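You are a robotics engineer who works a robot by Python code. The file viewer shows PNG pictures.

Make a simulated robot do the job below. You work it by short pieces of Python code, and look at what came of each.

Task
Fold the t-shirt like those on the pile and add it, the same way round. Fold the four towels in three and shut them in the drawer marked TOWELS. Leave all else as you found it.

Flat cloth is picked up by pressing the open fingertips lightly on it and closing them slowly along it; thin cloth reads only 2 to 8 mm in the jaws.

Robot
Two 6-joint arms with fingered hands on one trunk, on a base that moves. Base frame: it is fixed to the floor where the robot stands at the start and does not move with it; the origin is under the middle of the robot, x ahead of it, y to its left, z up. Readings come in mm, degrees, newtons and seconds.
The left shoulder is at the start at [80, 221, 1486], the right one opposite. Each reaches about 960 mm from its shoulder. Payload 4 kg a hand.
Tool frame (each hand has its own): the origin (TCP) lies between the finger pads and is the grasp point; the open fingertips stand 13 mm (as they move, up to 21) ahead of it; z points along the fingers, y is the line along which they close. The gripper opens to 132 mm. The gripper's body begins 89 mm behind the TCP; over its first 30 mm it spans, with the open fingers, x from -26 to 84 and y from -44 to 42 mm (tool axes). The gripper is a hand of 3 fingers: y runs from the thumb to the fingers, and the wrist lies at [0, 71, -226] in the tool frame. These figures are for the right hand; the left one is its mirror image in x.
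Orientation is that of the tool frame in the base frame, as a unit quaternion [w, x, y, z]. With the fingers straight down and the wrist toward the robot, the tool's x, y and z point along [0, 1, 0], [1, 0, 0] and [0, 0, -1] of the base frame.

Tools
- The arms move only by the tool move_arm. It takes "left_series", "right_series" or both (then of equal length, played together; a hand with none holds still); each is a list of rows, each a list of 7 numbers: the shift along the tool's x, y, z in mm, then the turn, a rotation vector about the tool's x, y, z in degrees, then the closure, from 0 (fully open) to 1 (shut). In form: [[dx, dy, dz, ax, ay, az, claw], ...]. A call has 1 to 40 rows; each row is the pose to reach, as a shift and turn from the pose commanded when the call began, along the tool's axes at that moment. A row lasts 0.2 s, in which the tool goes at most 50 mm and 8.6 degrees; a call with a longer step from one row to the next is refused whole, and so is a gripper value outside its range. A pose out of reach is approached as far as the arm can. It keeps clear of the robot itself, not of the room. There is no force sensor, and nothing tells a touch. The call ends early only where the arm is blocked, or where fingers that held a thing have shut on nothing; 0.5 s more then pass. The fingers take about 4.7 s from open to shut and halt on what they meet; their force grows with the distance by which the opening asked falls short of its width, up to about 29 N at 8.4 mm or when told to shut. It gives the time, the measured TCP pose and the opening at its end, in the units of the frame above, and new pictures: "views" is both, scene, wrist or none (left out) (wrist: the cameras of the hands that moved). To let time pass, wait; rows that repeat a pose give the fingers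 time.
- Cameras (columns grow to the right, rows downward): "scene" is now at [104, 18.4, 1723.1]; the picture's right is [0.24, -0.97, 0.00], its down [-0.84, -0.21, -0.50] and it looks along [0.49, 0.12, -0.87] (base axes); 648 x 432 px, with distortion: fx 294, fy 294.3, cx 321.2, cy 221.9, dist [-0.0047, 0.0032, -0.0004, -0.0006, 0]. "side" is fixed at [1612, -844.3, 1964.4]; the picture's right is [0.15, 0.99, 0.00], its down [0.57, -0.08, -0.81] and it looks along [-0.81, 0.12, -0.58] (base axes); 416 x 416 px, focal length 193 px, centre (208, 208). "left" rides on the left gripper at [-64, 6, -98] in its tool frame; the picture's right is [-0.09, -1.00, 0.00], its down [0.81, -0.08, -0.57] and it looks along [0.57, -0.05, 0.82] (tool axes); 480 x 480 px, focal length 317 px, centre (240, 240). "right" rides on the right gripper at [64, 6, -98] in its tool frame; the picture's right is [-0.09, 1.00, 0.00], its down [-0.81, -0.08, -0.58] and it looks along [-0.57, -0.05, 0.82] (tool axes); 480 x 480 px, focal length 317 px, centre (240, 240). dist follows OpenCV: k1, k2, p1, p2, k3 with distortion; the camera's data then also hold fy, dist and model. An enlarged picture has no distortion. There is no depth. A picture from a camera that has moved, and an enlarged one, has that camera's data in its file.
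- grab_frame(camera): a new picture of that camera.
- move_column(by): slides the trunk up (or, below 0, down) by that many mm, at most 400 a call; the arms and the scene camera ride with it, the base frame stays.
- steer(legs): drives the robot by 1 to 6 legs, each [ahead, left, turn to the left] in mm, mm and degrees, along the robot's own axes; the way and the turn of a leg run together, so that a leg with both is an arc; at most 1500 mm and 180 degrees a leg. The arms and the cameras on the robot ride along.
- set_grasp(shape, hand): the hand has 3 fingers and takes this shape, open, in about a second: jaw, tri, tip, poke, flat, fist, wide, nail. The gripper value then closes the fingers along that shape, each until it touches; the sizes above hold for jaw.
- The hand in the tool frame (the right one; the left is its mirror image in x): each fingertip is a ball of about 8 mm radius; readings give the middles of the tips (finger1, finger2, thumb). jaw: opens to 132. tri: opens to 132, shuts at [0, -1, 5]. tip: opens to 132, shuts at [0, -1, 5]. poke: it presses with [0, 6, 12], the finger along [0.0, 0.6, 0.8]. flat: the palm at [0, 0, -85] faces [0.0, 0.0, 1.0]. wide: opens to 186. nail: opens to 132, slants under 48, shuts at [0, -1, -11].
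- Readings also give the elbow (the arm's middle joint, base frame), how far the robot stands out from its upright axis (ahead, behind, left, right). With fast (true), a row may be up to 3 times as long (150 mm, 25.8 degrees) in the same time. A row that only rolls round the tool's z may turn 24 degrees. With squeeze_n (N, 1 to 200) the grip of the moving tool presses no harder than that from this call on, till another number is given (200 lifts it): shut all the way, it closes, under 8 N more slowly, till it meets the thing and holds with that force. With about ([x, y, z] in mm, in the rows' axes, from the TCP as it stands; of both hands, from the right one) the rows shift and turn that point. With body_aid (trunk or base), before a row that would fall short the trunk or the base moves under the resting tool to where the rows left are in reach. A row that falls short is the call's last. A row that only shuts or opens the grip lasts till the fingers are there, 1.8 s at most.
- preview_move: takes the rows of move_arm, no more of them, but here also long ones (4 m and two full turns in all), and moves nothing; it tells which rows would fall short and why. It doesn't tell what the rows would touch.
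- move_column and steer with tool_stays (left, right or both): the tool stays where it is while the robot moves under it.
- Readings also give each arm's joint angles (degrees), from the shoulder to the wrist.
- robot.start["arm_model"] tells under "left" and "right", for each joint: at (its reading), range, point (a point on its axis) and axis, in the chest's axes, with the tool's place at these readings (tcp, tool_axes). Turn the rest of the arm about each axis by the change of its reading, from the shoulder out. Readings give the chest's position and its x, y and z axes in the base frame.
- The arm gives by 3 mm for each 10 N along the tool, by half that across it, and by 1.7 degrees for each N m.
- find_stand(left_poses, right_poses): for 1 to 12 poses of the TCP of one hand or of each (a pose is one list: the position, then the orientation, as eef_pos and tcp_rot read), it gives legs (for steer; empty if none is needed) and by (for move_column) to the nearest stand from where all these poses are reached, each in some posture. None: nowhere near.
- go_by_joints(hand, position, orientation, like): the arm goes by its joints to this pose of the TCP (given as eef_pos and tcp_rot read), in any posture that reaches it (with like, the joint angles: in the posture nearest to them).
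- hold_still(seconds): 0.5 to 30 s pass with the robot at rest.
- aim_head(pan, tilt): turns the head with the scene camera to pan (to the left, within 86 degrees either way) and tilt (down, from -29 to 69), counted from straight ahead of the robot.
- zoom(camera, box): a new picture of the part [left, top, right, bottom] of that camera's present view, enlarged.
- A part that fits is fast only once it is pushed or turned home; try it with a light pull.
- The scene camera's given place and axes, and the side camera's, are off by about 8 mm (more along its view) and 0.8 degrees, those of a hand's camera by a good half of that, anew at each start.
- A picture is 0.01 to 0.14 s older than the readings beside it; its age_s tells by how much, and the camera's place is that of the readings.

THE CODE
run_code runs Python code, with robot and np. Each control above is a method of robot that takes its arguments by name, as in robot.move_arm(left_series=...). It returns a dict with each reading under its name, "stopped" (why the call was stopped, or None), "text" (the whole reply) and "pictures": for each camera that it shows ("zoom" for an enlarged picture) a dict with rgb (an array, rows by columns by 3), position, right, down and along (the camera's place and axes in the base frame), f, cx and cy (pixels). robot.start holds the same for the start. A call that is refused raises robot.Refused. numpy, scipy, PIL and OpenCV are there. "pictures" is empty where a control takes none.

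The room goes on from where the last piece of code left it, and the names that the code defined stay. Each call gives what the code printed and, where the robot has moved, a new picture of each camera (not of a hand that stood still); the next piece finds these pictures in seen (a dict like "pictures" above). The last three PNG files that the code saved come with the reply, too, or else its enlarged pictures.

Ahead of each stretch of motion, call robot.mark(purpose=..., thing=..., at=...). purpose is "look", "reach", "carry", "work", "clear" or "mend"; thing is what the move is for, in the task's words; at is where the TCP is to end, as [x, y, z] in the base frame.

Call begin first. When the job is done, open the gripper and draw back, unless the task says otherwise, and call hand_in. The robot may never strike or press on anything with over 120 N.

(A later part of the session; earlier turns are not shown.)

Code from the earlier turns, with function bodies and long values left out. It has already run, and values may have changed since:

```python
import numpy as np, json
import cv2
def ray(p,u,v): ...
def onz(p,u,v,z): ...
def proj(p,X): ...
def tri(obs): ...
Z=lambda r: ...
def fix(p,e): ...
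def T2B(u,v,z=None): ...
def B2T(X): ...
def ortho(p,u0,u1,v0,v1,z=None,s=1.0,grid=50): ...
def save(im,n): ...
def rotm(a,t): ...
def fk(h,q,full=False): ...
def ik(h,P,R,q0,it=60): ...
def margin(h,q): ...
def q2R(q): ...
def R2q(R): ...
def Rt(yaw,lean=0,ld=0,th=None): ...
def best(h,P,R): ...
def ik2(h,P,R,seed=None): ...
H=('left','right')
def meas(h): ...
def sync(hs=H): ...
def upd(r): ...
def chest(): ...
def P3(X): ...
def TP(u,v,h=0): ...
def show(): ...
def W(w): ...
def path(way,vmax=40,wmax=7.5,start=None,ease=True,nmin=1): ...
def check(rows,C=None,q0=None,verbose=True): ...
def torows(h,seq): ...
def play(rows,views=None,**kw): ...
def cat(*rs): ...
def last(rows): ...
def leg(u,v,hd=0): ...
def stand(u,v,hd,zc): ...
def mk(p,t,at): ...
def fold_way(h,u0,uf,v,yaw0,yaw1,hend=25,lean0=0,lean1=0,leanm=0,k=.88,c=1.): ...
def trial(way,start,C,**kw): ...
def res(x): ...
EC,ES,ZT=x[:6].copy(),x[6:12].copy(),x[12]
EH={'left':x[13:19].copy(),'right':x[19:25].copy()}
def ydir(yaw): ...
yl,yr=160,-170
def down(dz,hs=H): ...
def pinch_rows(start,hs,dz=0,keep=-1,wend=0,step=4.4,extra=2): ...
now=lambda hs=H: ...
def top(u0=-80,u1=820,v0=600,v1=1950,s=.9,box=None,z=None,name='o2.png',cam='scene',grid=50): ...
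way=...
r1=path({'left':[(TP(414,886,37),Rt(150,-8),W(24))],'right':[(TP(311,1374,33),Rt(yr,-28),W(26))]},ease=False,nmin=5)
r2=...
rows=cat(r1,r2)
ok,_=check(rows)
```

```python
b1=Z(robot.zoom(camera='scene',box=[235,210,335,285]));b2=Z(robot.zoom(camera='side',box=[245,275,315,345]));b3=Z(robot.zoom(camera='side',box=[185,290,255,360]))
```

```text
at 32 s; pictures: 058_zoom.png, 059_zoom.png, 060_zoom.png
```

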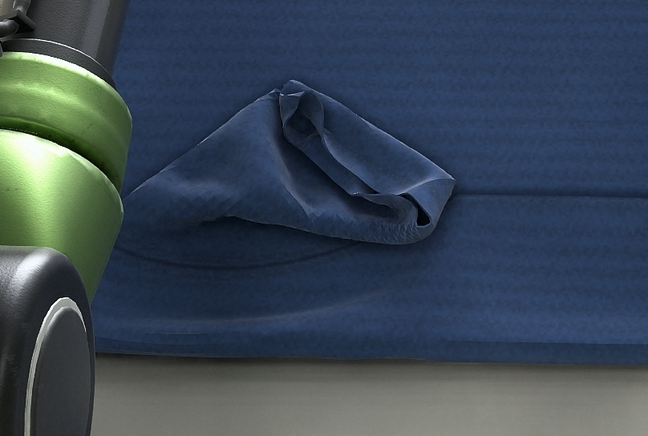

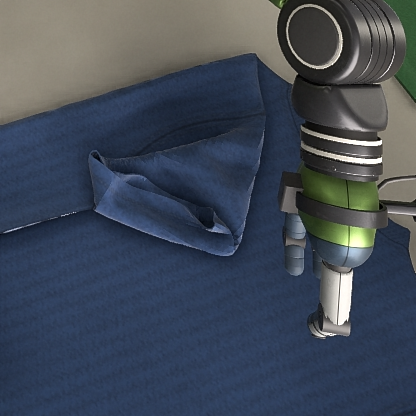

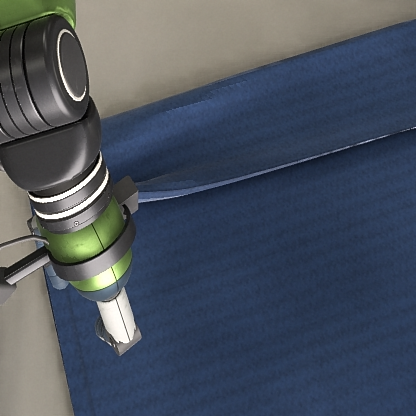

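```python
b1f,b2f=fix(b1,EC),fix(b2,ES)
for n,a,b in [('T',(291,81),(228,255)),('A',(455,181),(95,209)),('B',(420,232),(93,151)),('open',(305,130),(205,208)),('shoulder',(118,215),(265,115))]:
    X,e=tri([(b1f,*a),(b2f,*b)]);print(n,P3(X).round(0),e)
save(np.concatenate([ortho(b1f,250,480,770,1020,z=ZT+20,s=2.4,grid=25),ortho(b2f,250,480,770,1020,z=ZT+20,s=2.4,grid=25)],1),'o1.png')
```

```text
T [422. 887.  12.] [3.2, 3.2]
A [348. 992.  20.] [1.3, 1.3]
B [304. 973.  40.] [0.5, 0.5]
open [381. 896.  26.] [2.7, 2.7]
shoulder [320. 789.  34.] [5.9, 5.9]
at 32 s; pictures: o1.png
```

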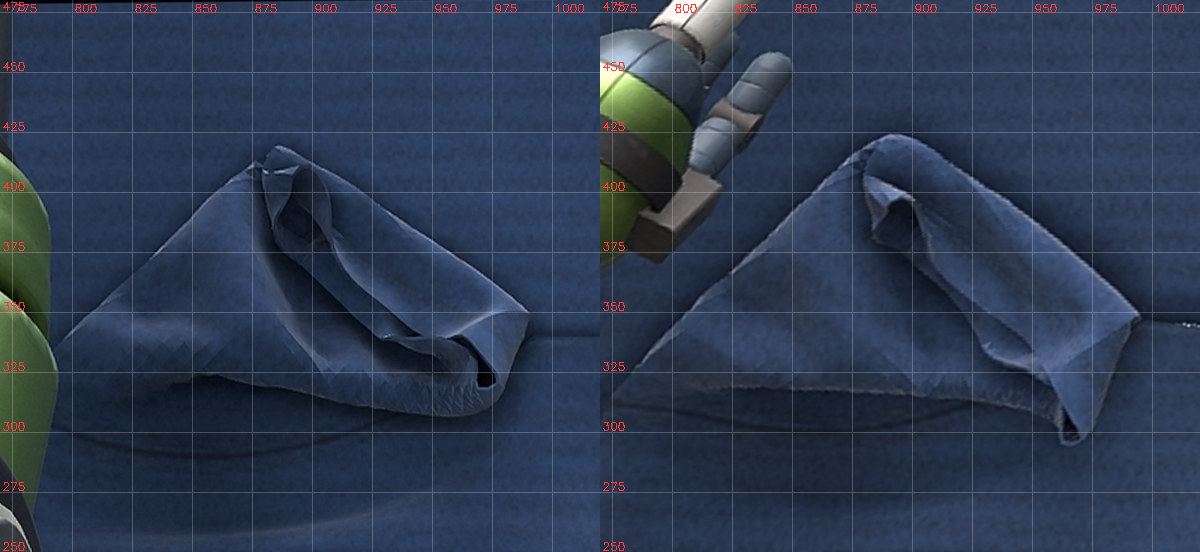

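```python
mk('mend','t-shirt sleeve',TP(455,965,32))
r1=path({'left':[(TP(340,885,95),Rt(150,0),W(16)),(TP(283,890,55),Rt(150,-8),W(12)),(TP(285,893,28),Rt(150,-10),W(12))]},vmax=35)
r2=path({'left':[(TP(370,928,27),Rt(150,-8),W(12)),(TP(450,962,27),Rt(150,0),W(12)),(TP(480,950,60),Rt(150,6),W(18)),(TP(500,885,110),Rt(150,10),W(34))]},vmax=20,start=last(r1))
rows=cat(r1,r2);ok,_=check(rows)
if ok: r=play(rows);show();p=top(-50,800,650,1450,1);robot.zoom(camera='side',box=[245,275,325,355])
```

```text
left n 28 bad [] margin 13 dq 12 elbow h 322 end q [-2, 34, 0, 49, 28, -40, 135]
left uvh [500.7 886.5 109.7] err [ 0.9 -1.4 -0.3] w 33.1 tips [[-11.7, 25.2, 4.8], [11.8, 24.4, 6.3], [0.2, -26.6, 3.5]] q [-2, 34, 0, 50, 28, -41, 136]
right uvh [ 421.1 1375.4  109.2] err [ 1.3 -1.2 -0.8] w 32.4 tips [[11.9, 25.3, 5.8], [-12.3, 25.1, 5.4], [-0.2, -25.0, 3.9]] q [13, 26, 0, 66, 23, -58, 143]
robot uv [-255. 1059.] hd 0.5 chest 1485.5 t 37.7
at 38 s; pictures: scene, left, side, o2.png
```

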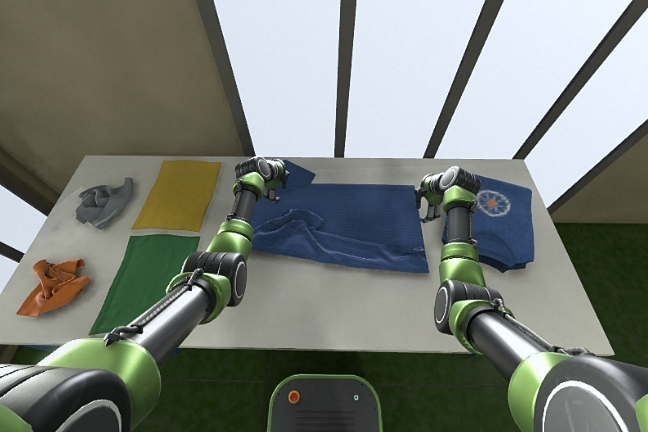

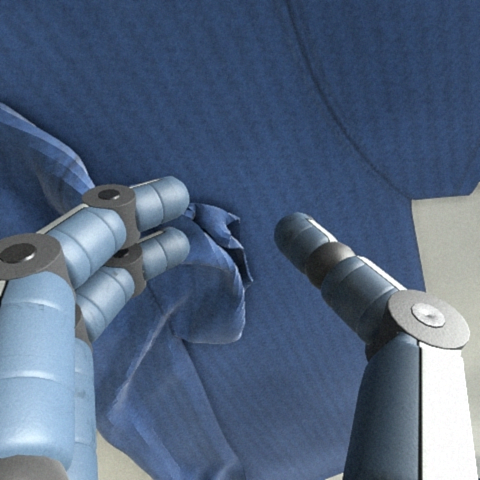

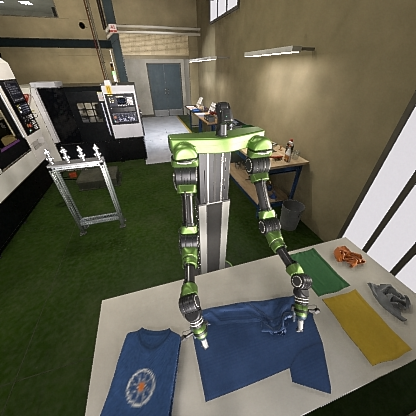

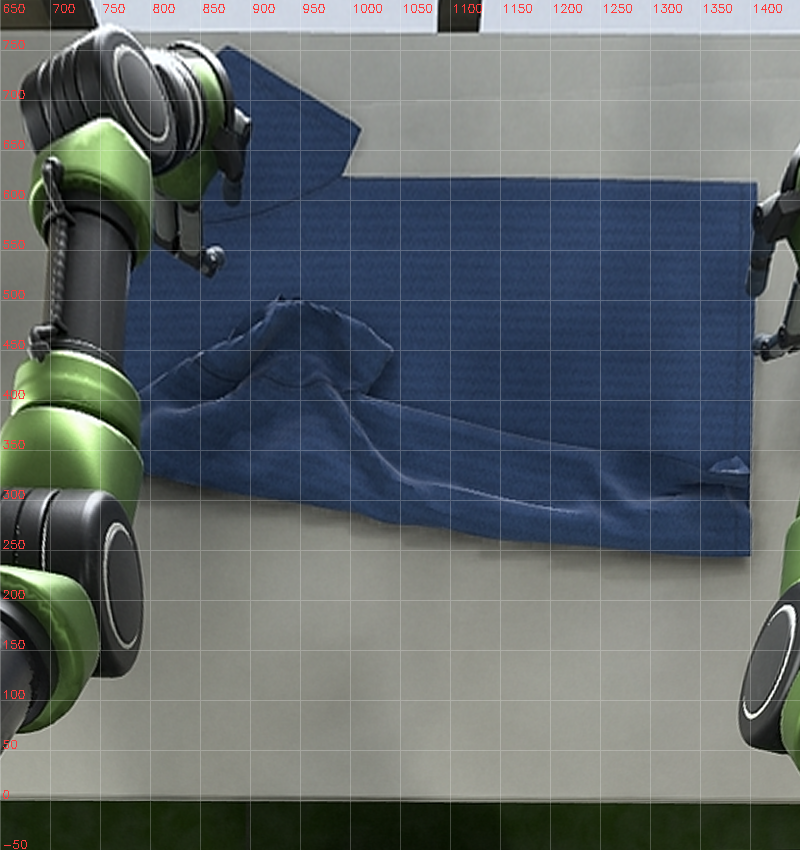

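```python
b1=Z(robot.zoom(camera='scene',box=[240,195,350,275]));b2=Z(robot.zoom(camera='side',box=[245,280,325,360]))
b1f,b2f=fix(b1,EC),fix(b2,ES)
save(np.concatenate([ortho(b1f,260,540,720,1070,z=ZT+20,s=2,grid=25),ortho(b2f,260,540,720,1070,z=ZT+20,s=2,grid=25)],1),'o1.png')
save(b1['rgb'],'o2.png');save(b2['rgb'],'o3.png')
```

```text
at 38 s; pictures: o1.png, o2.png, o3.png
```

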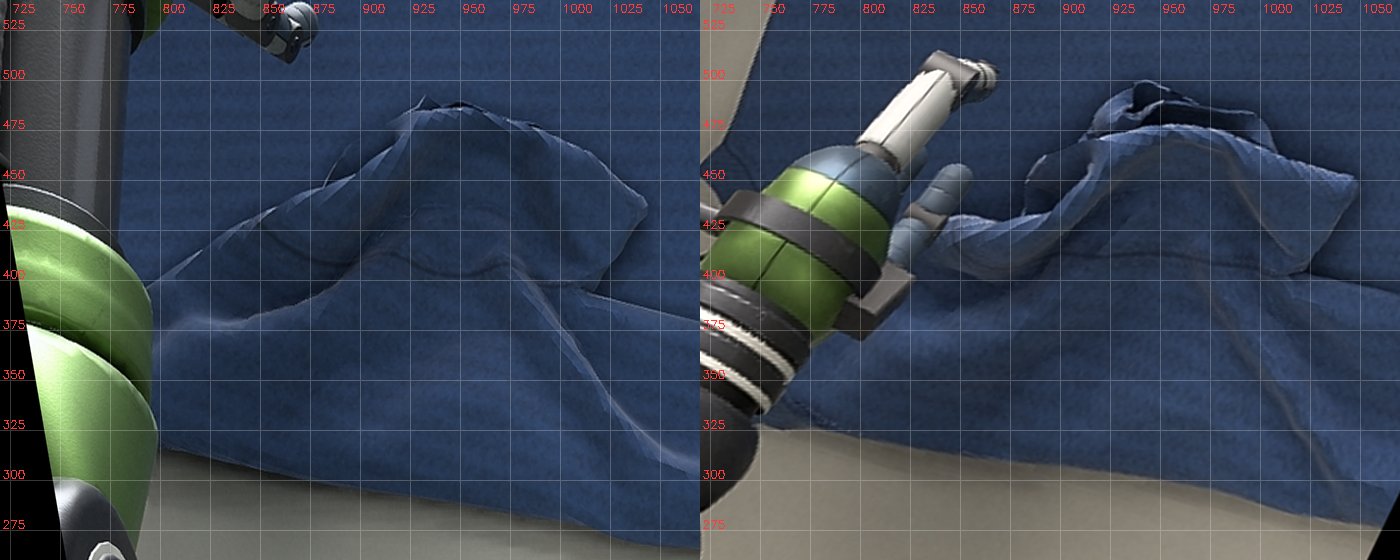

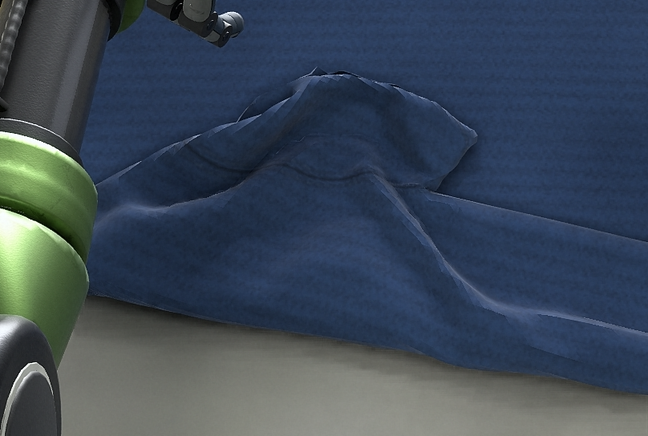

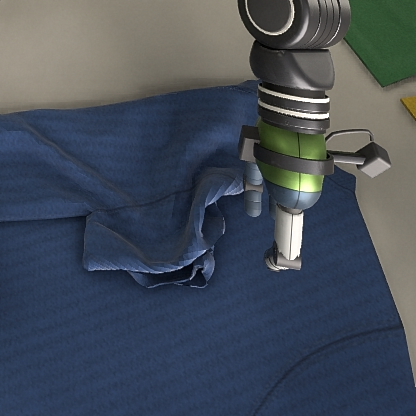

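```python
for n,a,b in [('B',(476,135),(85,268)),('A',(437,192),(87,213))]:
    X,e=tri([(b1f,*a),(b2f,*b)]);print(n,P3(X).round(0),e)
C=stand(-170,1010,0,1485)
trial({'right':[(TP(400,1015,80),Rt(-120),1),(TP(320,1005,140),Rt(-120),1),(TP(230,1000,165),Rt(-120),1)]},{'right':(TP(438,1019,21),Rt(-120),1)},C)
```

```text
B [ 446. 1043.    7.] [0.5, 0.5]
A [ 399. 1017.   11.] [1.0, 1.0]
 start right [-17.  25.   0.  52.  35. -50. 121.] 0 elbow [ 260. -165. -324.]
right n 9 bad [] margin 20 dq 11 elbow h 311 end q [-31, -6, 0, 116, 19, -74, 152]
at 38 s; pictures: none, as the robot has not moved
```

```python
mk('mend','t-shirt sleeve',TP(442,1019,21))
r=upd(robot.steer(legs=[leg(-170,1010)]));sync()
rows=path({'right':[(TP(470,1100,90),Rt(-130),W(36)),(TP(442,1019,50),Rt(-120),W(36)),(TP(442,1019,21),Rt(-120),W(36))]},vmax=40);ok,_=check(rows)
if ok: r=play(rows);show()
```

```text
right n 11 bad [] margin 30 dq 6 elbow h 357 end q [-17, 26, 0, 49, 35, -50, 120]
left uvh [586.9 842.4 110.1] err [ 0.2  1.1 -0.4] w 33.1 tips [[-11.7, 25.2, 4.8], [11.8, 24.4, 6.3], [0.2, -26.6, 3.5]] q [-2, 34, 0, 50, 28, -41, 135]
right uvh [ 442.5 1017.9   21.7] err [0.3 1.2 0.7] w 34.2 tips [[12.5, 26.4, 4.6], [-11.8, 26.6, 5.1], [0.5, -27.3, 3.3]] q [-17, 25, 0, 51, 35, -50, 120]
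robot uv [-176. 1008.] hd -0.2 chest 1485.6 t 42.6
at 43 s; pictures: scene, right, left, side
```

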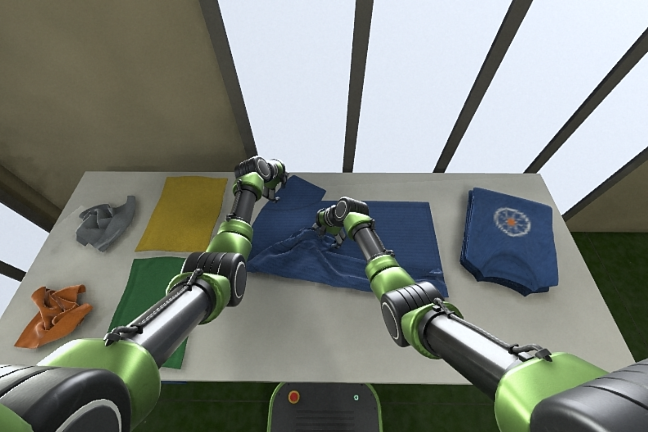

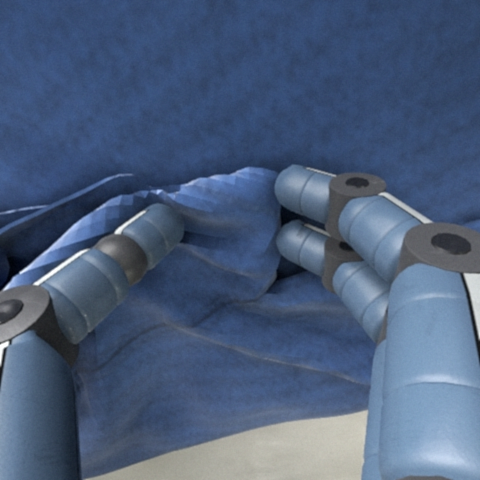

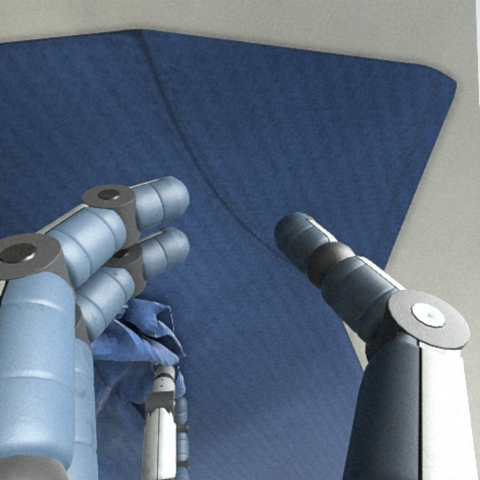

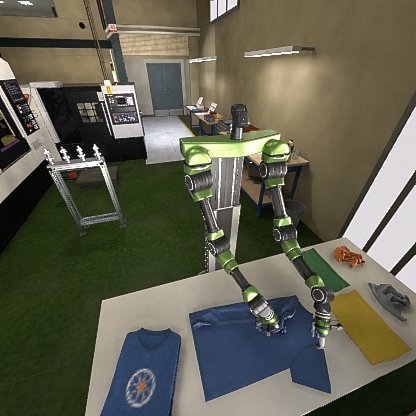

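```python
r=play(pinch_rows(now(),['right'],dz=-.5,keep=0));show()
rows=path({'right':[(TP(425,1018,70),Rt(-120),1),(TP(345,1010,125),Rt(-120),1)]},vmax=22);ok,_=check(rows)
if ok: r=play(rows);show();p=top(100,800,650,1450,1);robot.zoom(camera='side',box=[225,260,335,370])
```

```text
left uvh [587.1 842.4 109.8] err [ 0.4  1.2 -0.7] w 33.1 tips [[-11.7, 25.2, 4.8], [11.8, 24.4, 6.3], [0.2, -26.6, 3.5]] q [-2, 34, 0, 50, 28, -41, 135]
right uvh [ 442.  1018.1   20.5] err [-0.1  0.9 -0. ] w 9.0 tips [[11.7, 6.3, 1.9], [-12.7, 7.4, 1.7], [-0.5, -5.0, 0.0]] q [-17, 25, 0, 51, 35, -50, 120]
robot uv [-176. 1008.] hd -0.2 chest 1485.5 t 45.8
right n 9 bad [] margin 33 dq 7 elbow h 322 end q [-22, 8, 0, 93, 25, -70, 139]
left uvh [587.1 842.5 109.9] err [ 0.4  1.1 -0.6] w 33.1 tips [[-11.7, 25.2, 4.8], [11.8, 24.4, 6.3], [0.2, -26.6, 3.5]] q [-2, 34, 0, 50, 28, -41, 135]
right uvh [ 344.6 1009.4  125.6] err [-0.5  0.5  0.6] w 8.6 tips [[11.7, 6.3, 1.9], [-12.4, 6.5, 2.8], [-0.5, -5.0, 0.0]] q [-22, 8, 0, 94, 25, -70, 140]
robot uv [-176. 1008.] hd -0.2 chest 1485.5 t 48.1
at 48 s; pictures: scene, right, side, o2.png
```

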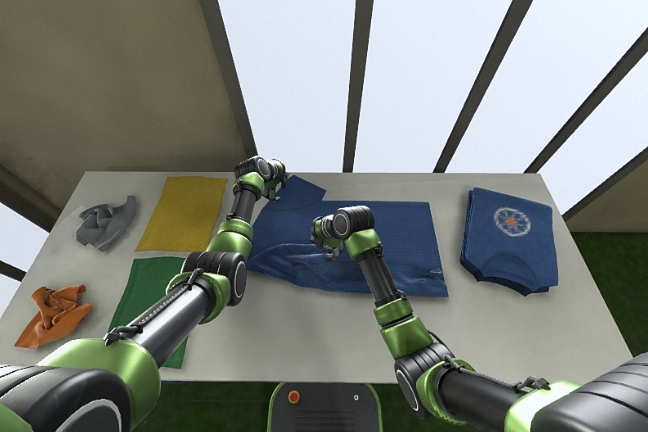

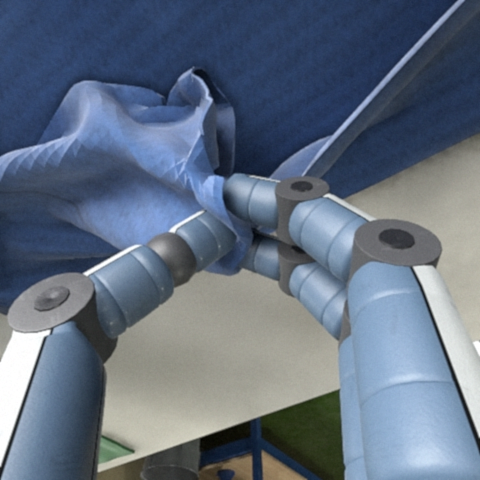

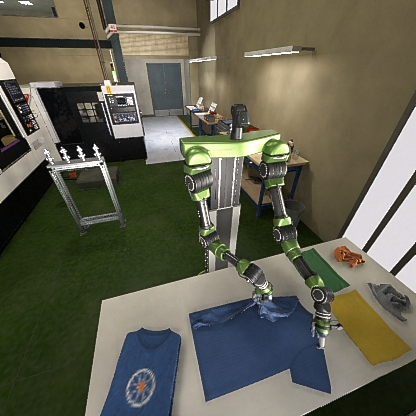

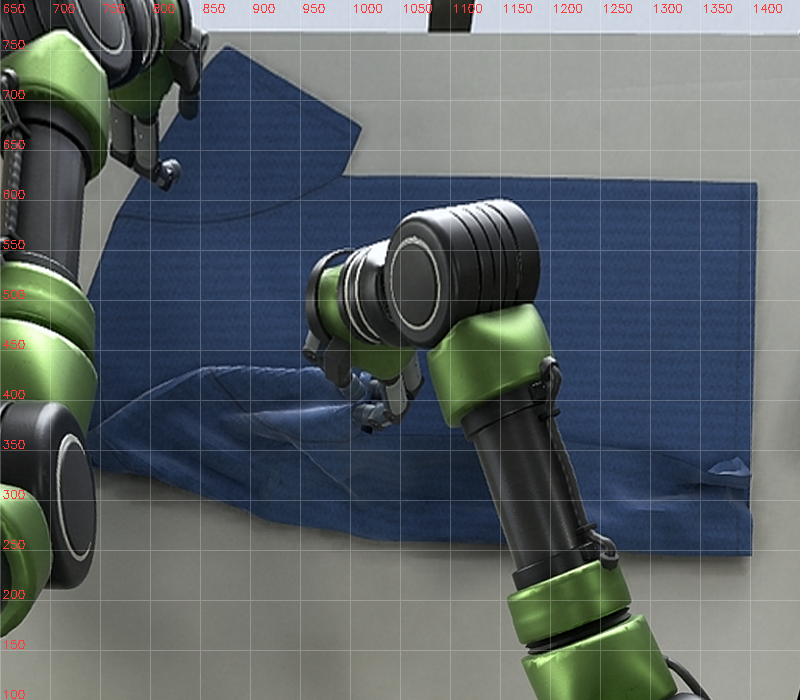

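```python
rows=path({'right':[(TP(250,1000,148),Rt(-120,3),1),(TP(165,995,122),Rt(-120,8),1)]},vmax=22);ok,_=check(rows)
print(robot.preview_move(right_series=torows('right',rows['right']))['text'][:200])
if ok: r=play(rows);show();p=top(0,800,650,1450,1);save(Z(robot.zoom(camera='side',box=[225,250,335,360]))['rgb'],'o3.png')
```

```text
right n 11 bad [] margin 14 dq 4 elbow h 311 end q [-42, -19, 0, 118, 9, -56, 158]
every row is in reach
right fingertips at the last pose, as now bent (base frame): [[925.0, -508.0, 919.0], [903.0, -501.0, 915.0], [918.0, -494.0, 920.0]]
left uvh [587.  842.6 110.1] err [ 0.4  0.9 -0.4] w 33.1 tips [[-11.7, 25.2, 4.8], [11.8, 24.4, 6.3], [0.2, -26.6, 3.5]] q [-2, 34, 0, 49, 28, -40, 135]
right uvh [164.7 995.5 122.7] err [-0.2 -0.5  0.7] w 8.3 tips [[11.7, 6.3, 1.9], [-12.4, 6.5, 2.8], [-0.5, -5.0, 0.0]] q [-42, -19, 0, 119, 8, -56, 158]
robot uv [-176. 1008.] hd -0.2 chest 1485.5 t 51.2
at 51 s; pictures: scene, right, side, o2.png, o3.png
```

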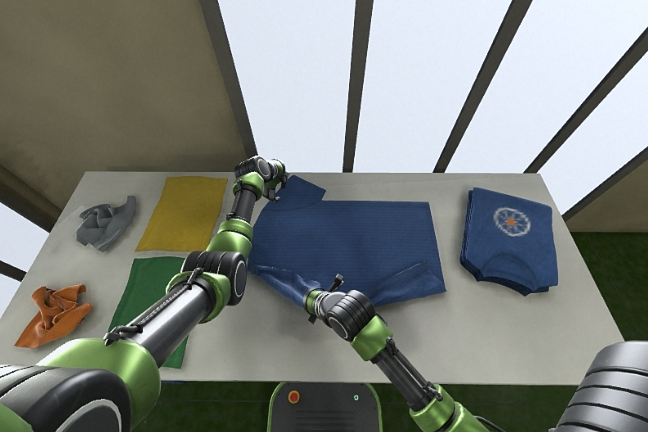

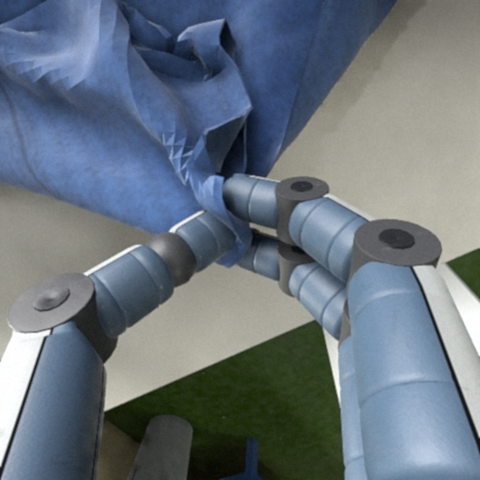

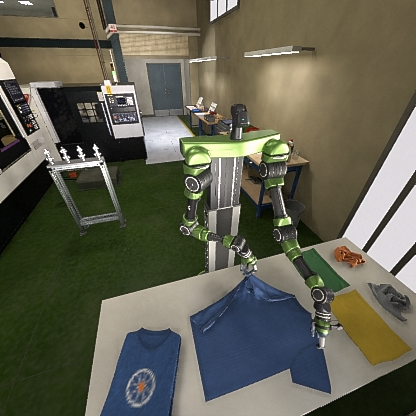

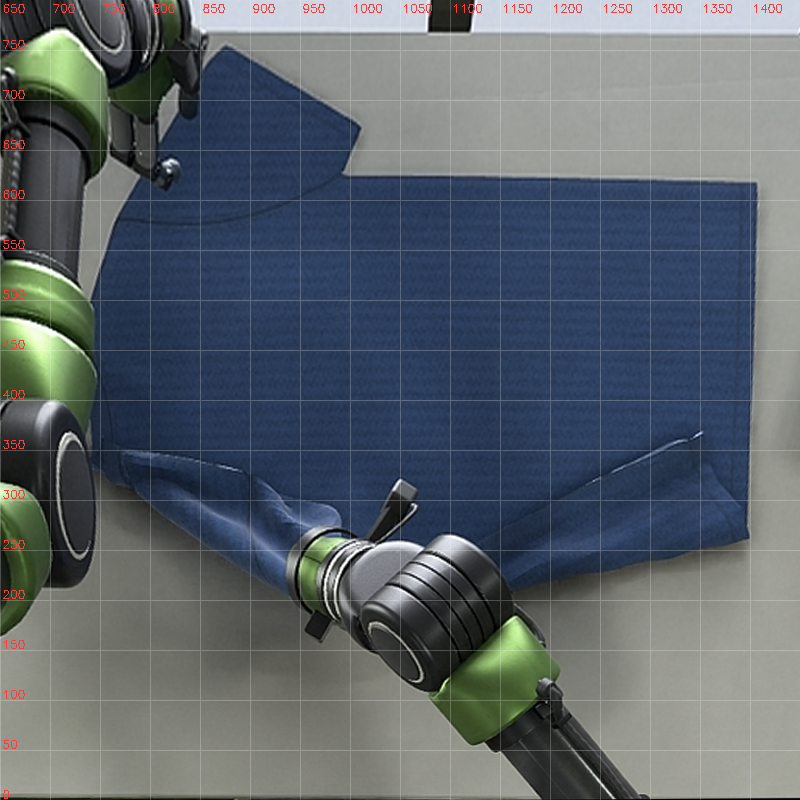

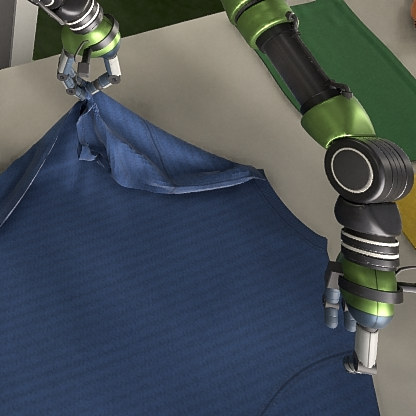

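```python
c1=Z(robot.zoom(camera='side',box=[235,268,295,328]));c2=Z(robot.zoom(camera='right',box=[0,0,300,300]));c3=Z(robot.zoom(camera='scene',box=[240,245,345,320]))
```

```text
at 51 s; pictures: 083_zoom.png, 084_zoom.png, 085_zoom.png
```

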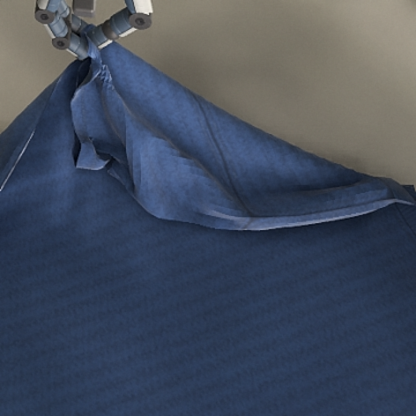

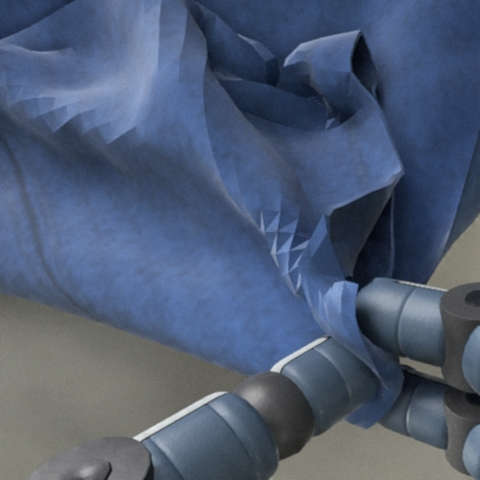

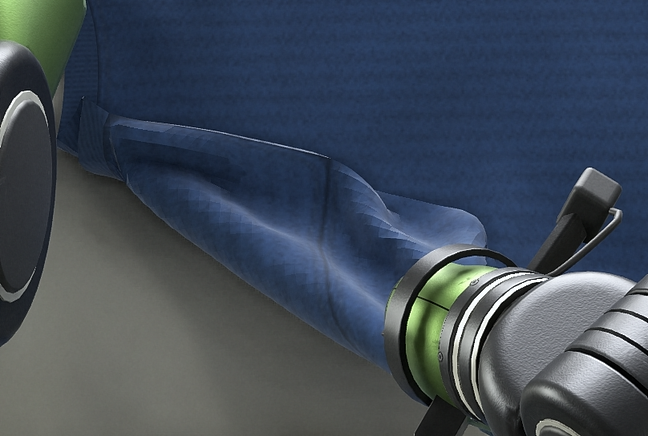

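```python
c1f,c2f,c3f=fix(c1,ES),fix(c2,EH['right']),fix(c3,EC)
X,e=tri([(c3f,330,157),(c1f,248,228)]);print('Sh',P3(X).round(0),e)
for a in [(360,33),(300,48),(402,180),(330,215),(275,60),(195,5)]:
    o,d=ray(c2f,*a);pts=[o+d*t for t in range(120,260,20)]
    print(a,[tuple(x) for x in proj(c1f,pts).round(0).astype(int).tolist()])
    print('     ',[tuple(P3(q).round(0).astype(int).tolist()) for q in pts])
im=cv2.resize(c1['rgb'],None,fx=2.5,fy=2.5,interpolation=cv2.INTER_CUBIC);im=np.clip(im*1.7,0,255).astype(np.uint8);save(im[:700,:800],'o1.png')
im=np.clip(robot.grab_frame(camera='right')['pictures']['right']['rgb']*1.3,0,255).astype(np.uint8);save(cv2.resize(im,None,fx=1.8,fy=1.8,interpolation=cv2.INTER_CUBIC),'o2.png')
```

```text
Sh [317. 906.  20.] [2.9, 2.9]
(360, 33) [(83, 110), (83, 126), (83, 142), (82, 157), (82, 172), (81, 187), (81, 202)]
      [(220, 1030, 110), (223, 1030, 90), (226, 1029, 70), (229, 1029, 50), (232, 1028, 30), (235, 1027, 11), (238, 1027, -9)]
(300, 48) [(97, 111), (99, 127), (101, 142), (103, 158), (105, 173), (106, 188), (108, 203)]
      [(225, 1019, 111), (228, 1017, 92), (232, 1015, 72), (236, 1012, 53), (240, 1010, 33), (244, 1007, 14), (247, 1005, -6)]
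(402, 180) [(78, 82), (77, 93), (76, 104), (75, 115), (74, 125), (73, 135), (72, 145)]
      [(193, 1022, 109), (192, 1020, 89), (190, 1018, 69), (189, 1016, 50), (187, 1014, 30), (186, 1012, 10), (184, 1010, -10)]
(330, 215) [(98, 78), (100, 89), (101, 99), (103, 109), (105, 119), (107, 129), (108, 139)]
      [(197, 1005, 112), (196, 1000, 92), (195, 995, 73), (194, 991, 54), (193, 986, 34), (192, 981, 15), (191, 976, -4)]
(275, 60) [(104, 110), (106, 125), (109, 141), (112, 156), (115, 171), (117, 186), (120, 200)]
      [(226, 1014, 112), (230, 1011, 93), (234, 1008, 74), (238, 1004, 54), (242, 1001, 35), (246, 998, 16), (250, 994, -4)]
(195, 5) [(118, 119), (123, 136), (128, 153), (133, 170), (138, 187), (143, 203), (147, 220)]
      [(240, 1009, 117), (246, 1004, 99), (252, 1000, 80), (259, 996, 62), (265, 992, 43), (271, 988, 25), (278, 983, 6)]
at 51 s; pictures: o1.png, o2.png
```

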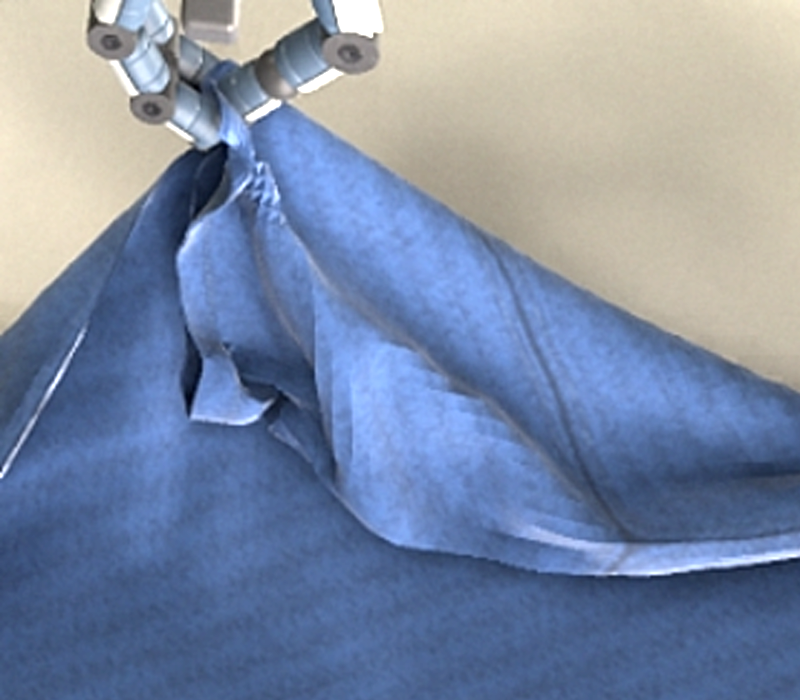

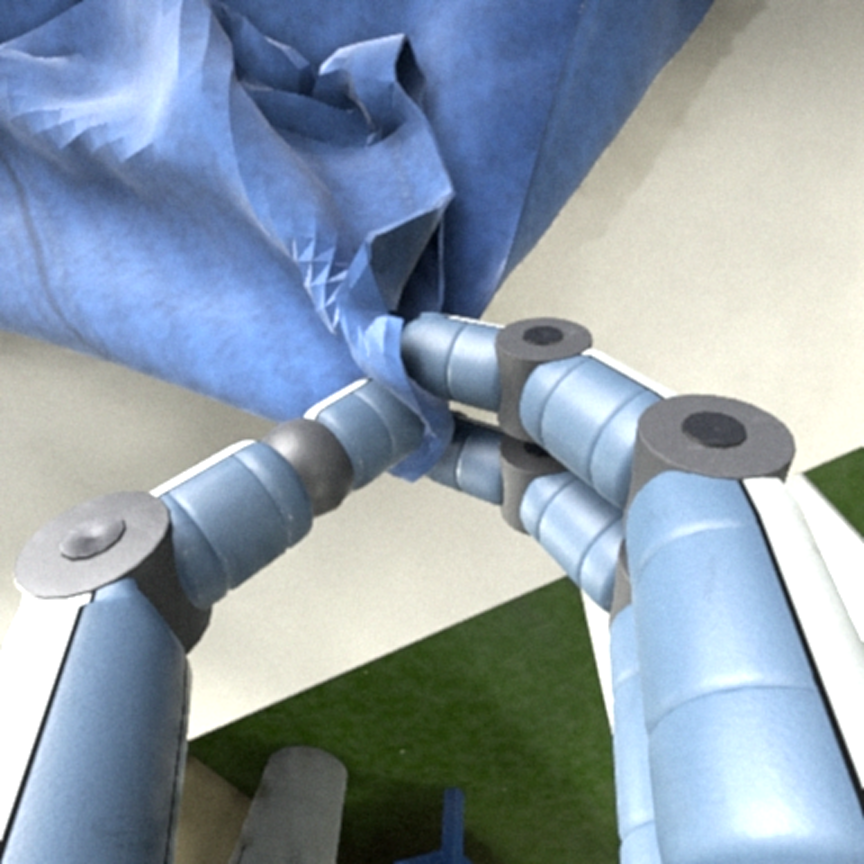

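```python
RR=Rt(-120,32,40)
way={'left':[(TP(430,900,130),Rt(120,0),W(32)),(TP(262,1005,110),Rt(95,-12),W(32))],'right':[(TP(163,996,122),Rt(-120,20,30),1),(TP(160,997,120),RR,1)]}
rows=path(way,vmax=35);ok,_=check(rows)
t=robot.preview_move(**{h+'_series':torows(h,rows[h]) for h in H})['text'];print(t[:400])
if ok and t.startswith('every'): r=play(rows,views='wrist');show();WL3=r['pictures']['left'];WR3=r['pictures']['right'];c1=Z(robot.zoom(camera='side',box=[230,262,300,332]))
```

```text
left n 13 bad [] margin 26 dq 8 elbow h 320 end q [-20, 6, 0, 92, 40, -89, 123]
right n 13 bad [] margin 15 dq 7 elbow h 322 end q [-37, -32, 0, 116, 49, -21, 116]
arm-arm 103
every row is in reach
left fingertips at the last pose, as now bent (base frame): [[1018.0, -466.0, 900.0], [995.0, -472.0, 904.0], [1019.0, -518.0, 902.0]]
right fingertips at the last pose, as now bent (base frame): [[921.0, -510.0, 915.0], [900.0, -501.0, 909.0], [913.0, -497.0, 920.0]]
left uvh [ 262.3 1004.2  109.9] err [ 0.2  0.8 -0.1] w 31.7 tips [[-12.1, 23.8, 5.2], [11.9, 24.0, 6.3], [0.0, -25.3, 4.1]] q [-20, 6, 0, 92, 40, -89, 123]
right uvh [159.6 997.1 120.1] err [-0.4 -0.2  0.1] w 8.3 tips [[11.7, 6.3, 1.9], [-12.4, 6.5, 2.8], [-0.5, -5.0, 0.0]] q [-37, -32, 0, 116, 49, -21, 116]
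robot uv [-176. 1008.] hd -0.2 chest 1485.5 t 54.9
at 55 s; pictures: scene, right, left, side, 089_zoom.png
```

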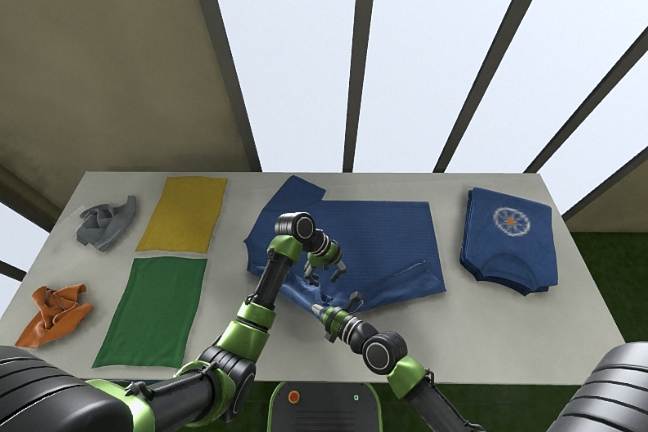

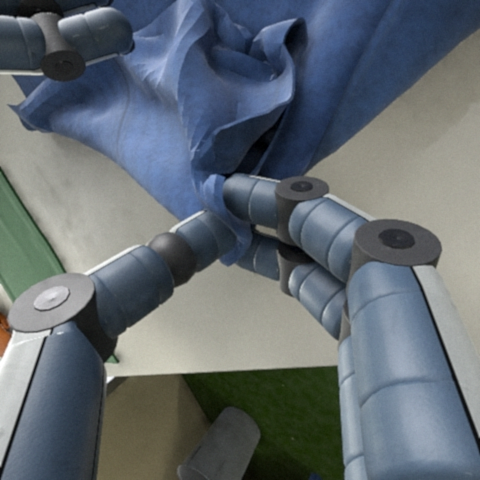

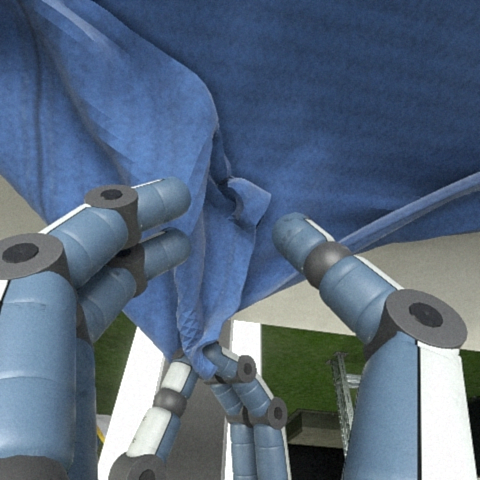

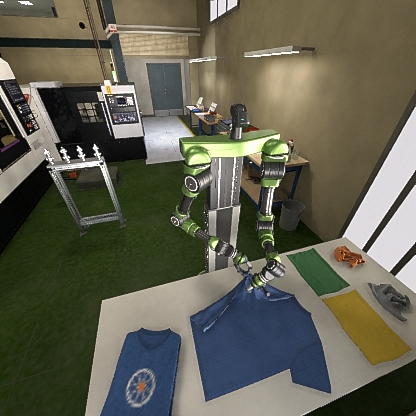

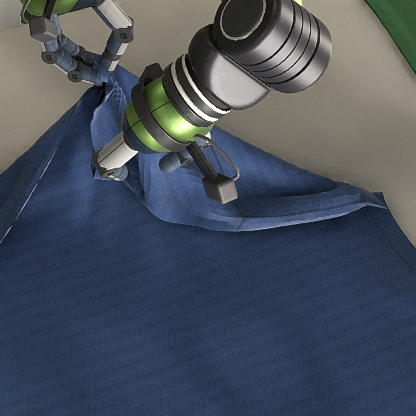

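```python
d1=fix(Z(robot.zoom(camera='left',box=[150,100,330,280])),EH['left']);d2=fix(Z(robot.zoom(camera='right',box=[160,0,340,180])),EH['right'])
save(np.clip(np.concatenate([d1['rgb'],d2['rgb']],1)*1.4,0,255).astype(np.uint8),'o1.png')
WL3f,WR3f=fix(WL3,EH['left']),fix(WR3,EH['right'])
for a,b in [((271,197),(302,18)),((228,180),(256,40))]:
    X,e=tri([(WL3f,*a),(WR3f,*b)]);print(P3(X).round(0),e)
```

```text
[ 229. 1029.   39.] [0.9, 0.9]
[ 237. 1002.   38.] [2.1, 2.1]
at 55 s; pictures: o1.png
```

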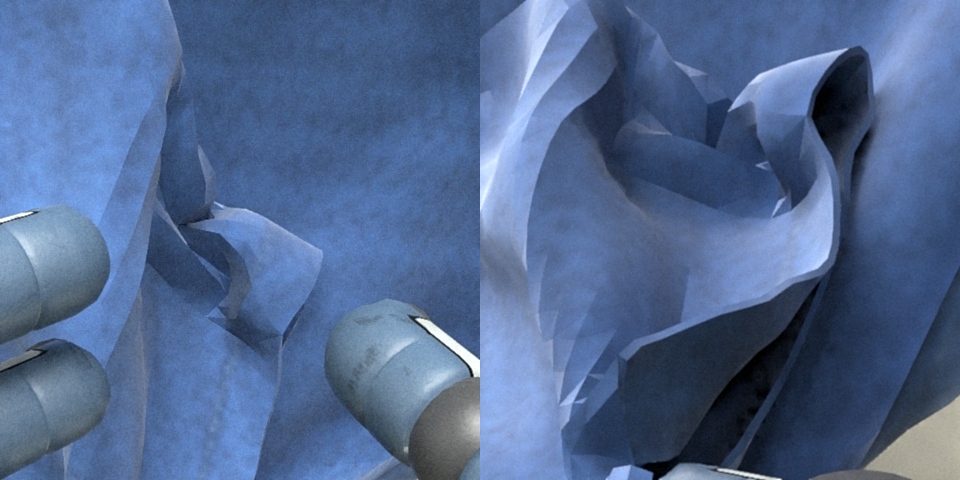

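```python
mk('mend','t-shirt sleeve',TP(227,1022,45))
rows=path({'left':[(TP(245,1024,80),Rt(95,-12),W(28)),(TP(227,1022,45),Rt(95,-12),W(28))]},vmax=20);ok,_=check(rows)
rows=cat(rows,pinch_rows(last(rows),['left'],keep=0))
r=play(rows);show();robot.zoom(camera='right',box=[120,0,380,260])
```

```text
left n 6 bad [] margin 27 dq 2 elbow h 316 end q [-24, 3, 0, 85, 40, -79, 119]
left uvh [ 226.9 1021.4   45. ] err [-0.2  0.6 -0. ] w 5.8 tips [[-12.3, 2.3, 1.2], [12.1, 8.3, 2.6], [-0.5, -0.8, -1.0]] q [-24, 2, 0, 86, 40, -79, 119]
right uvh [159.5 996.9 120. ] err [-0.5  0.  -0. ] w 8.3 tips [[11.7, 6.3, 1.9], [-12.4, 6.5, 2.8], [-0.5, -5.0, 0.0]] q [-37, -32, 0, 116, 49, -21, 116]
robot uv [-176. 1008.] hd -0.2 chest 1485.5 t 58.6
at 59 s; pictures: scene, left, side, 094_zoom.png
```

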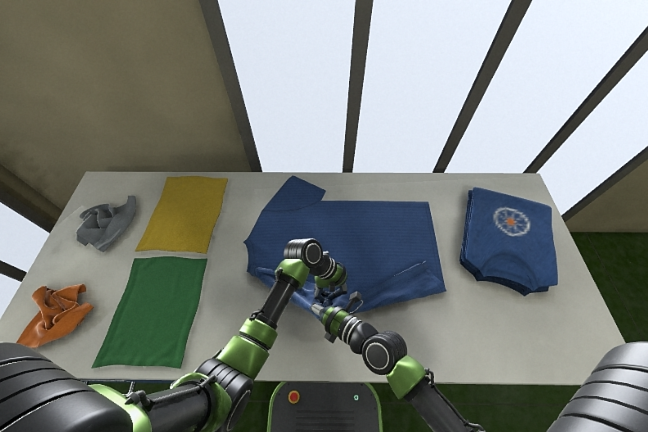

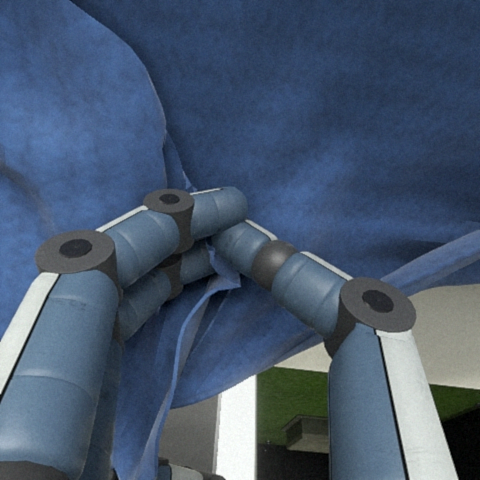

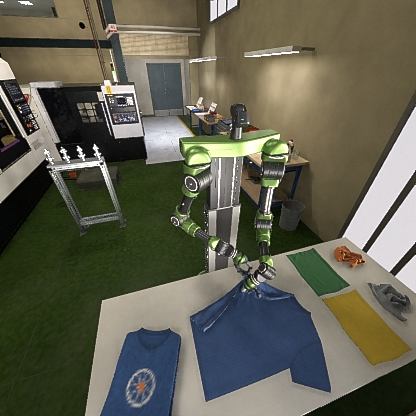

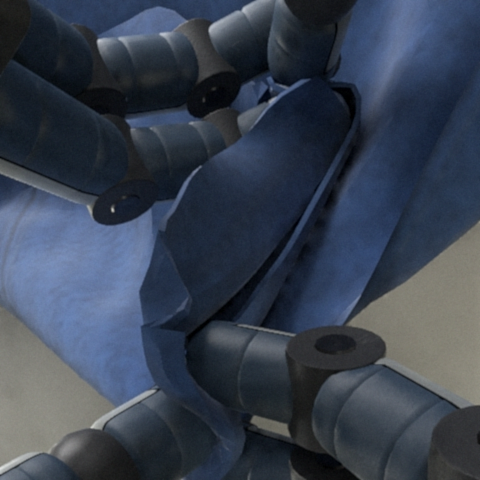

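```python
way={'left':[(TP(252,988,98),Rt(100,-8),1),(TP(232,928,158),Rt(112,10,-40),1),(TP(180,892,198),Rt(122,22,-35),1)],
     'right':[(TP(161,996,121),RR,1),(TP(163,990,123),Rt(-120,28,45),1),(TP(165,982,125),Rt(-120,25,55),1)]}
rows=path(way,vmax=22);ok,_=check(rows)
t=robot.preview_move(**{h+'_series':torows(h,rows[h]) for h in H})['text'];print(t[:200])
if ok and t.startswith('every'): r=play(rows);show();p=top(0,800,650,1450,1);save(Z(robot.zoom(camera='side',box=[225,245,335,355]))['rgb'],'o3.png')
```

```text
left n 13 bad [] margin 13 dq 6 elbow h 312 end q [1, -33, 0, 134, 50, -65, 111]
right n 13 bad [] margin 30 dq 2 elbow h 336 end q [-33, -27, 0, 117, 42, -35, 130]
arm-arm 86
every row is in reach
left fingertips at the last pose, as now bent (base frame): [[923.0, -385.0, 995.0], [903.0, -397.0, 987.0], [915.0, -395.0, 996.0]]
right fingertips at the last pose, as now ben
left uvh [179.7 891.2 196.7] err [-0.4  0.8 -1.3] w 3.6 tips [[-12.6, 1.0, 2.2], [11.5, 7.3, 4.5], [-0.5, -0.8, -1.0]] q [1, -33, 0, 134, 50, -64, 111]
right uvh [164.3 981.4 124.7] err [-0.8  0.5 -0.3] w 8.3 tips [[11.7, 6.3, 1.9], [-12.4, 6.5, 2.8], [-0.5, -5.0, 0.0]] q [-34, -27, 0, 117, 42, -35, 130]
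robot uv [-176. 1008.] hd -0.2 chest 1485.5 t 62.7
at 63 s; pictures: scene, right, left, side, o2.png, o3.png
```

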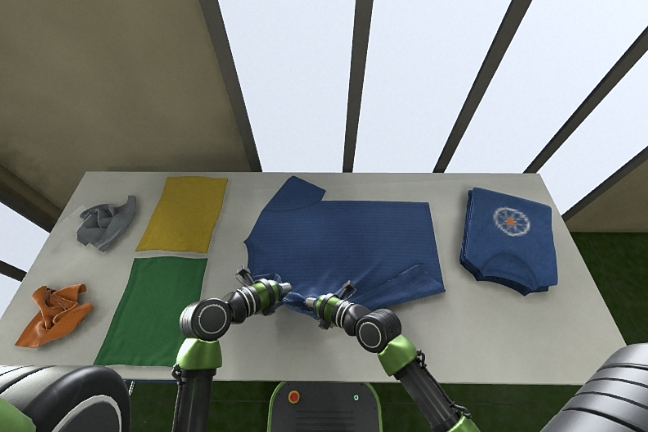

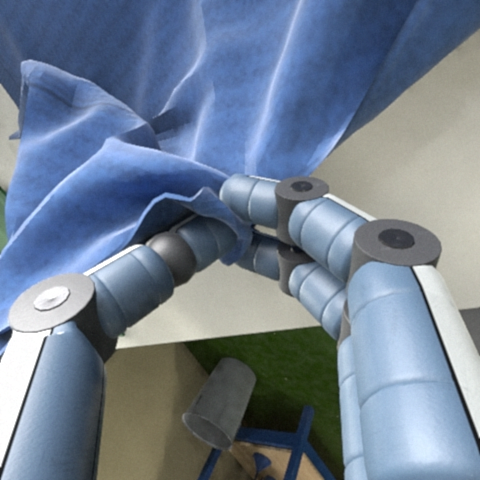

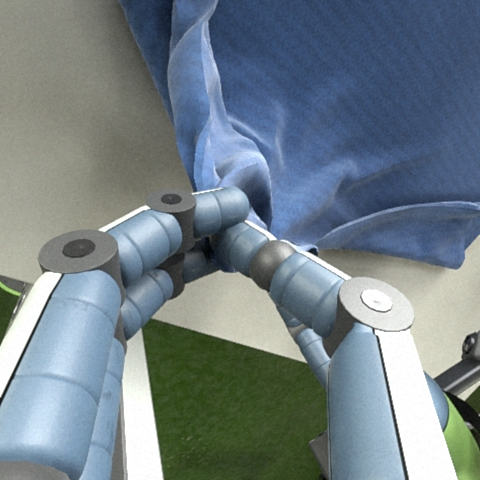

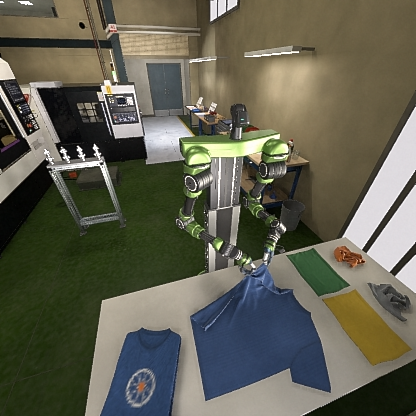

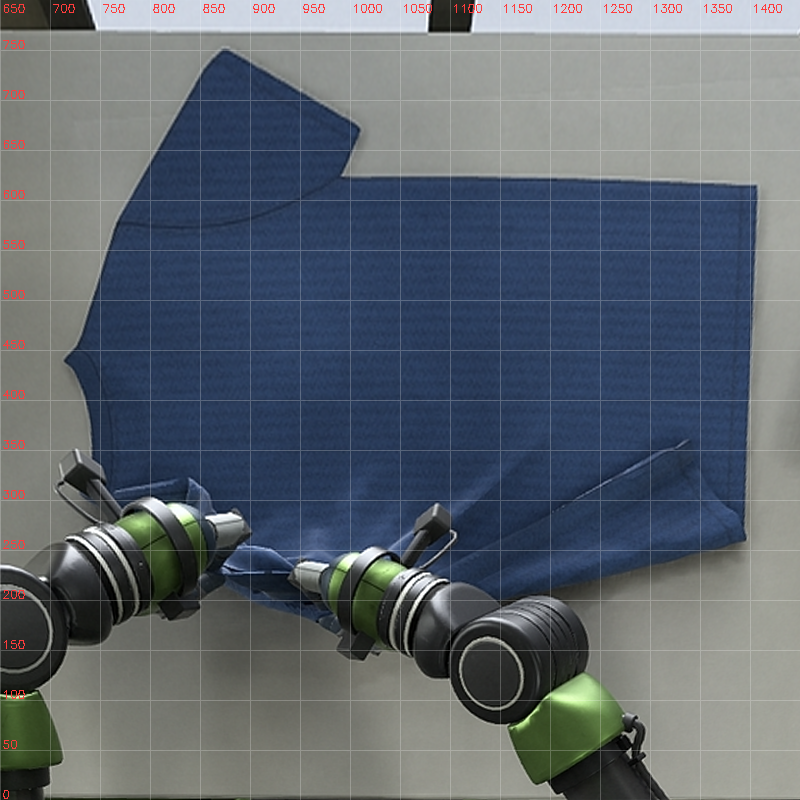

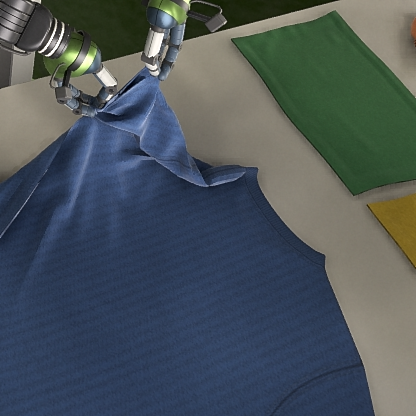

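```python
way={'left':[(TP(260,900,210),Rt(122,22,-45),1),(TP(360,902,170),Rt(122,20,-70),1),(TP(418,903,100),Rt(120,20,-95),1)],
     'right':[(TP(250,990,133),Rt(-120,25,65),1),(TP(315,993,110),Rt(-120,25,80),1),(TP(353,995,68),Rt(-120,25,100),1)]}
rows=path(way,vmax=25);ok,_=check(rows)
t=robot.preview_move(**{h+'_series':torows(h,rows[h]) for h in H})['text'];print(t[:200])
if ok and t.startswith('every'): r=play(rows);show();p=top(100,800,650,1450,1);save(Z(robot.zoom(camera='side',box=[225,265,335,375]))['rgb'],'o3.png')
```

```text
left n 14 bad [] margin 13 dq 8 elbow h 312 end q [2, 17, 0, 72, 56, -73, 112]
right n 14 bad [] margin 31 dq 5 elbow h 312 end q [-11, 10, 0, 74, 60, -61, 117]
arm-arm 113
every row is in reach
left fingertips at the last pose, as now bent (base frame): [[1160.0, -361.0, 892.0], [1139.0, -372.0, 893.0], [1153.0, -369.0, 898.0]]
right fingertips at the last pose, as now 
left uvh [418.4 901.9  99.4] err [ 0.3  1.1 -0.6] w 3.6 tips [[-12.6, 1.0, 2.2], [11.5, 7.3, 4.5], [-0.5, -0.8, -1.0]] q [2, 16, 0, 73, 56, -74, 112]
right uvh [353.3 994.2  67.8] err [ 0.1  0.8 -0.2] w 8.3 tips [[11.7, 6.3, 1.9], [-12.4, 6.5, 2.8], [-0.5, -5.0, 0.0]] q [-11, 9, 0, 75, 60, -61, 117]
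robot uv [-176. 1008.] hd -0.2 chest 1485.5 t 66.0
at 66 s; pictures: scene, right, left, side, o2.png, o3.png
```

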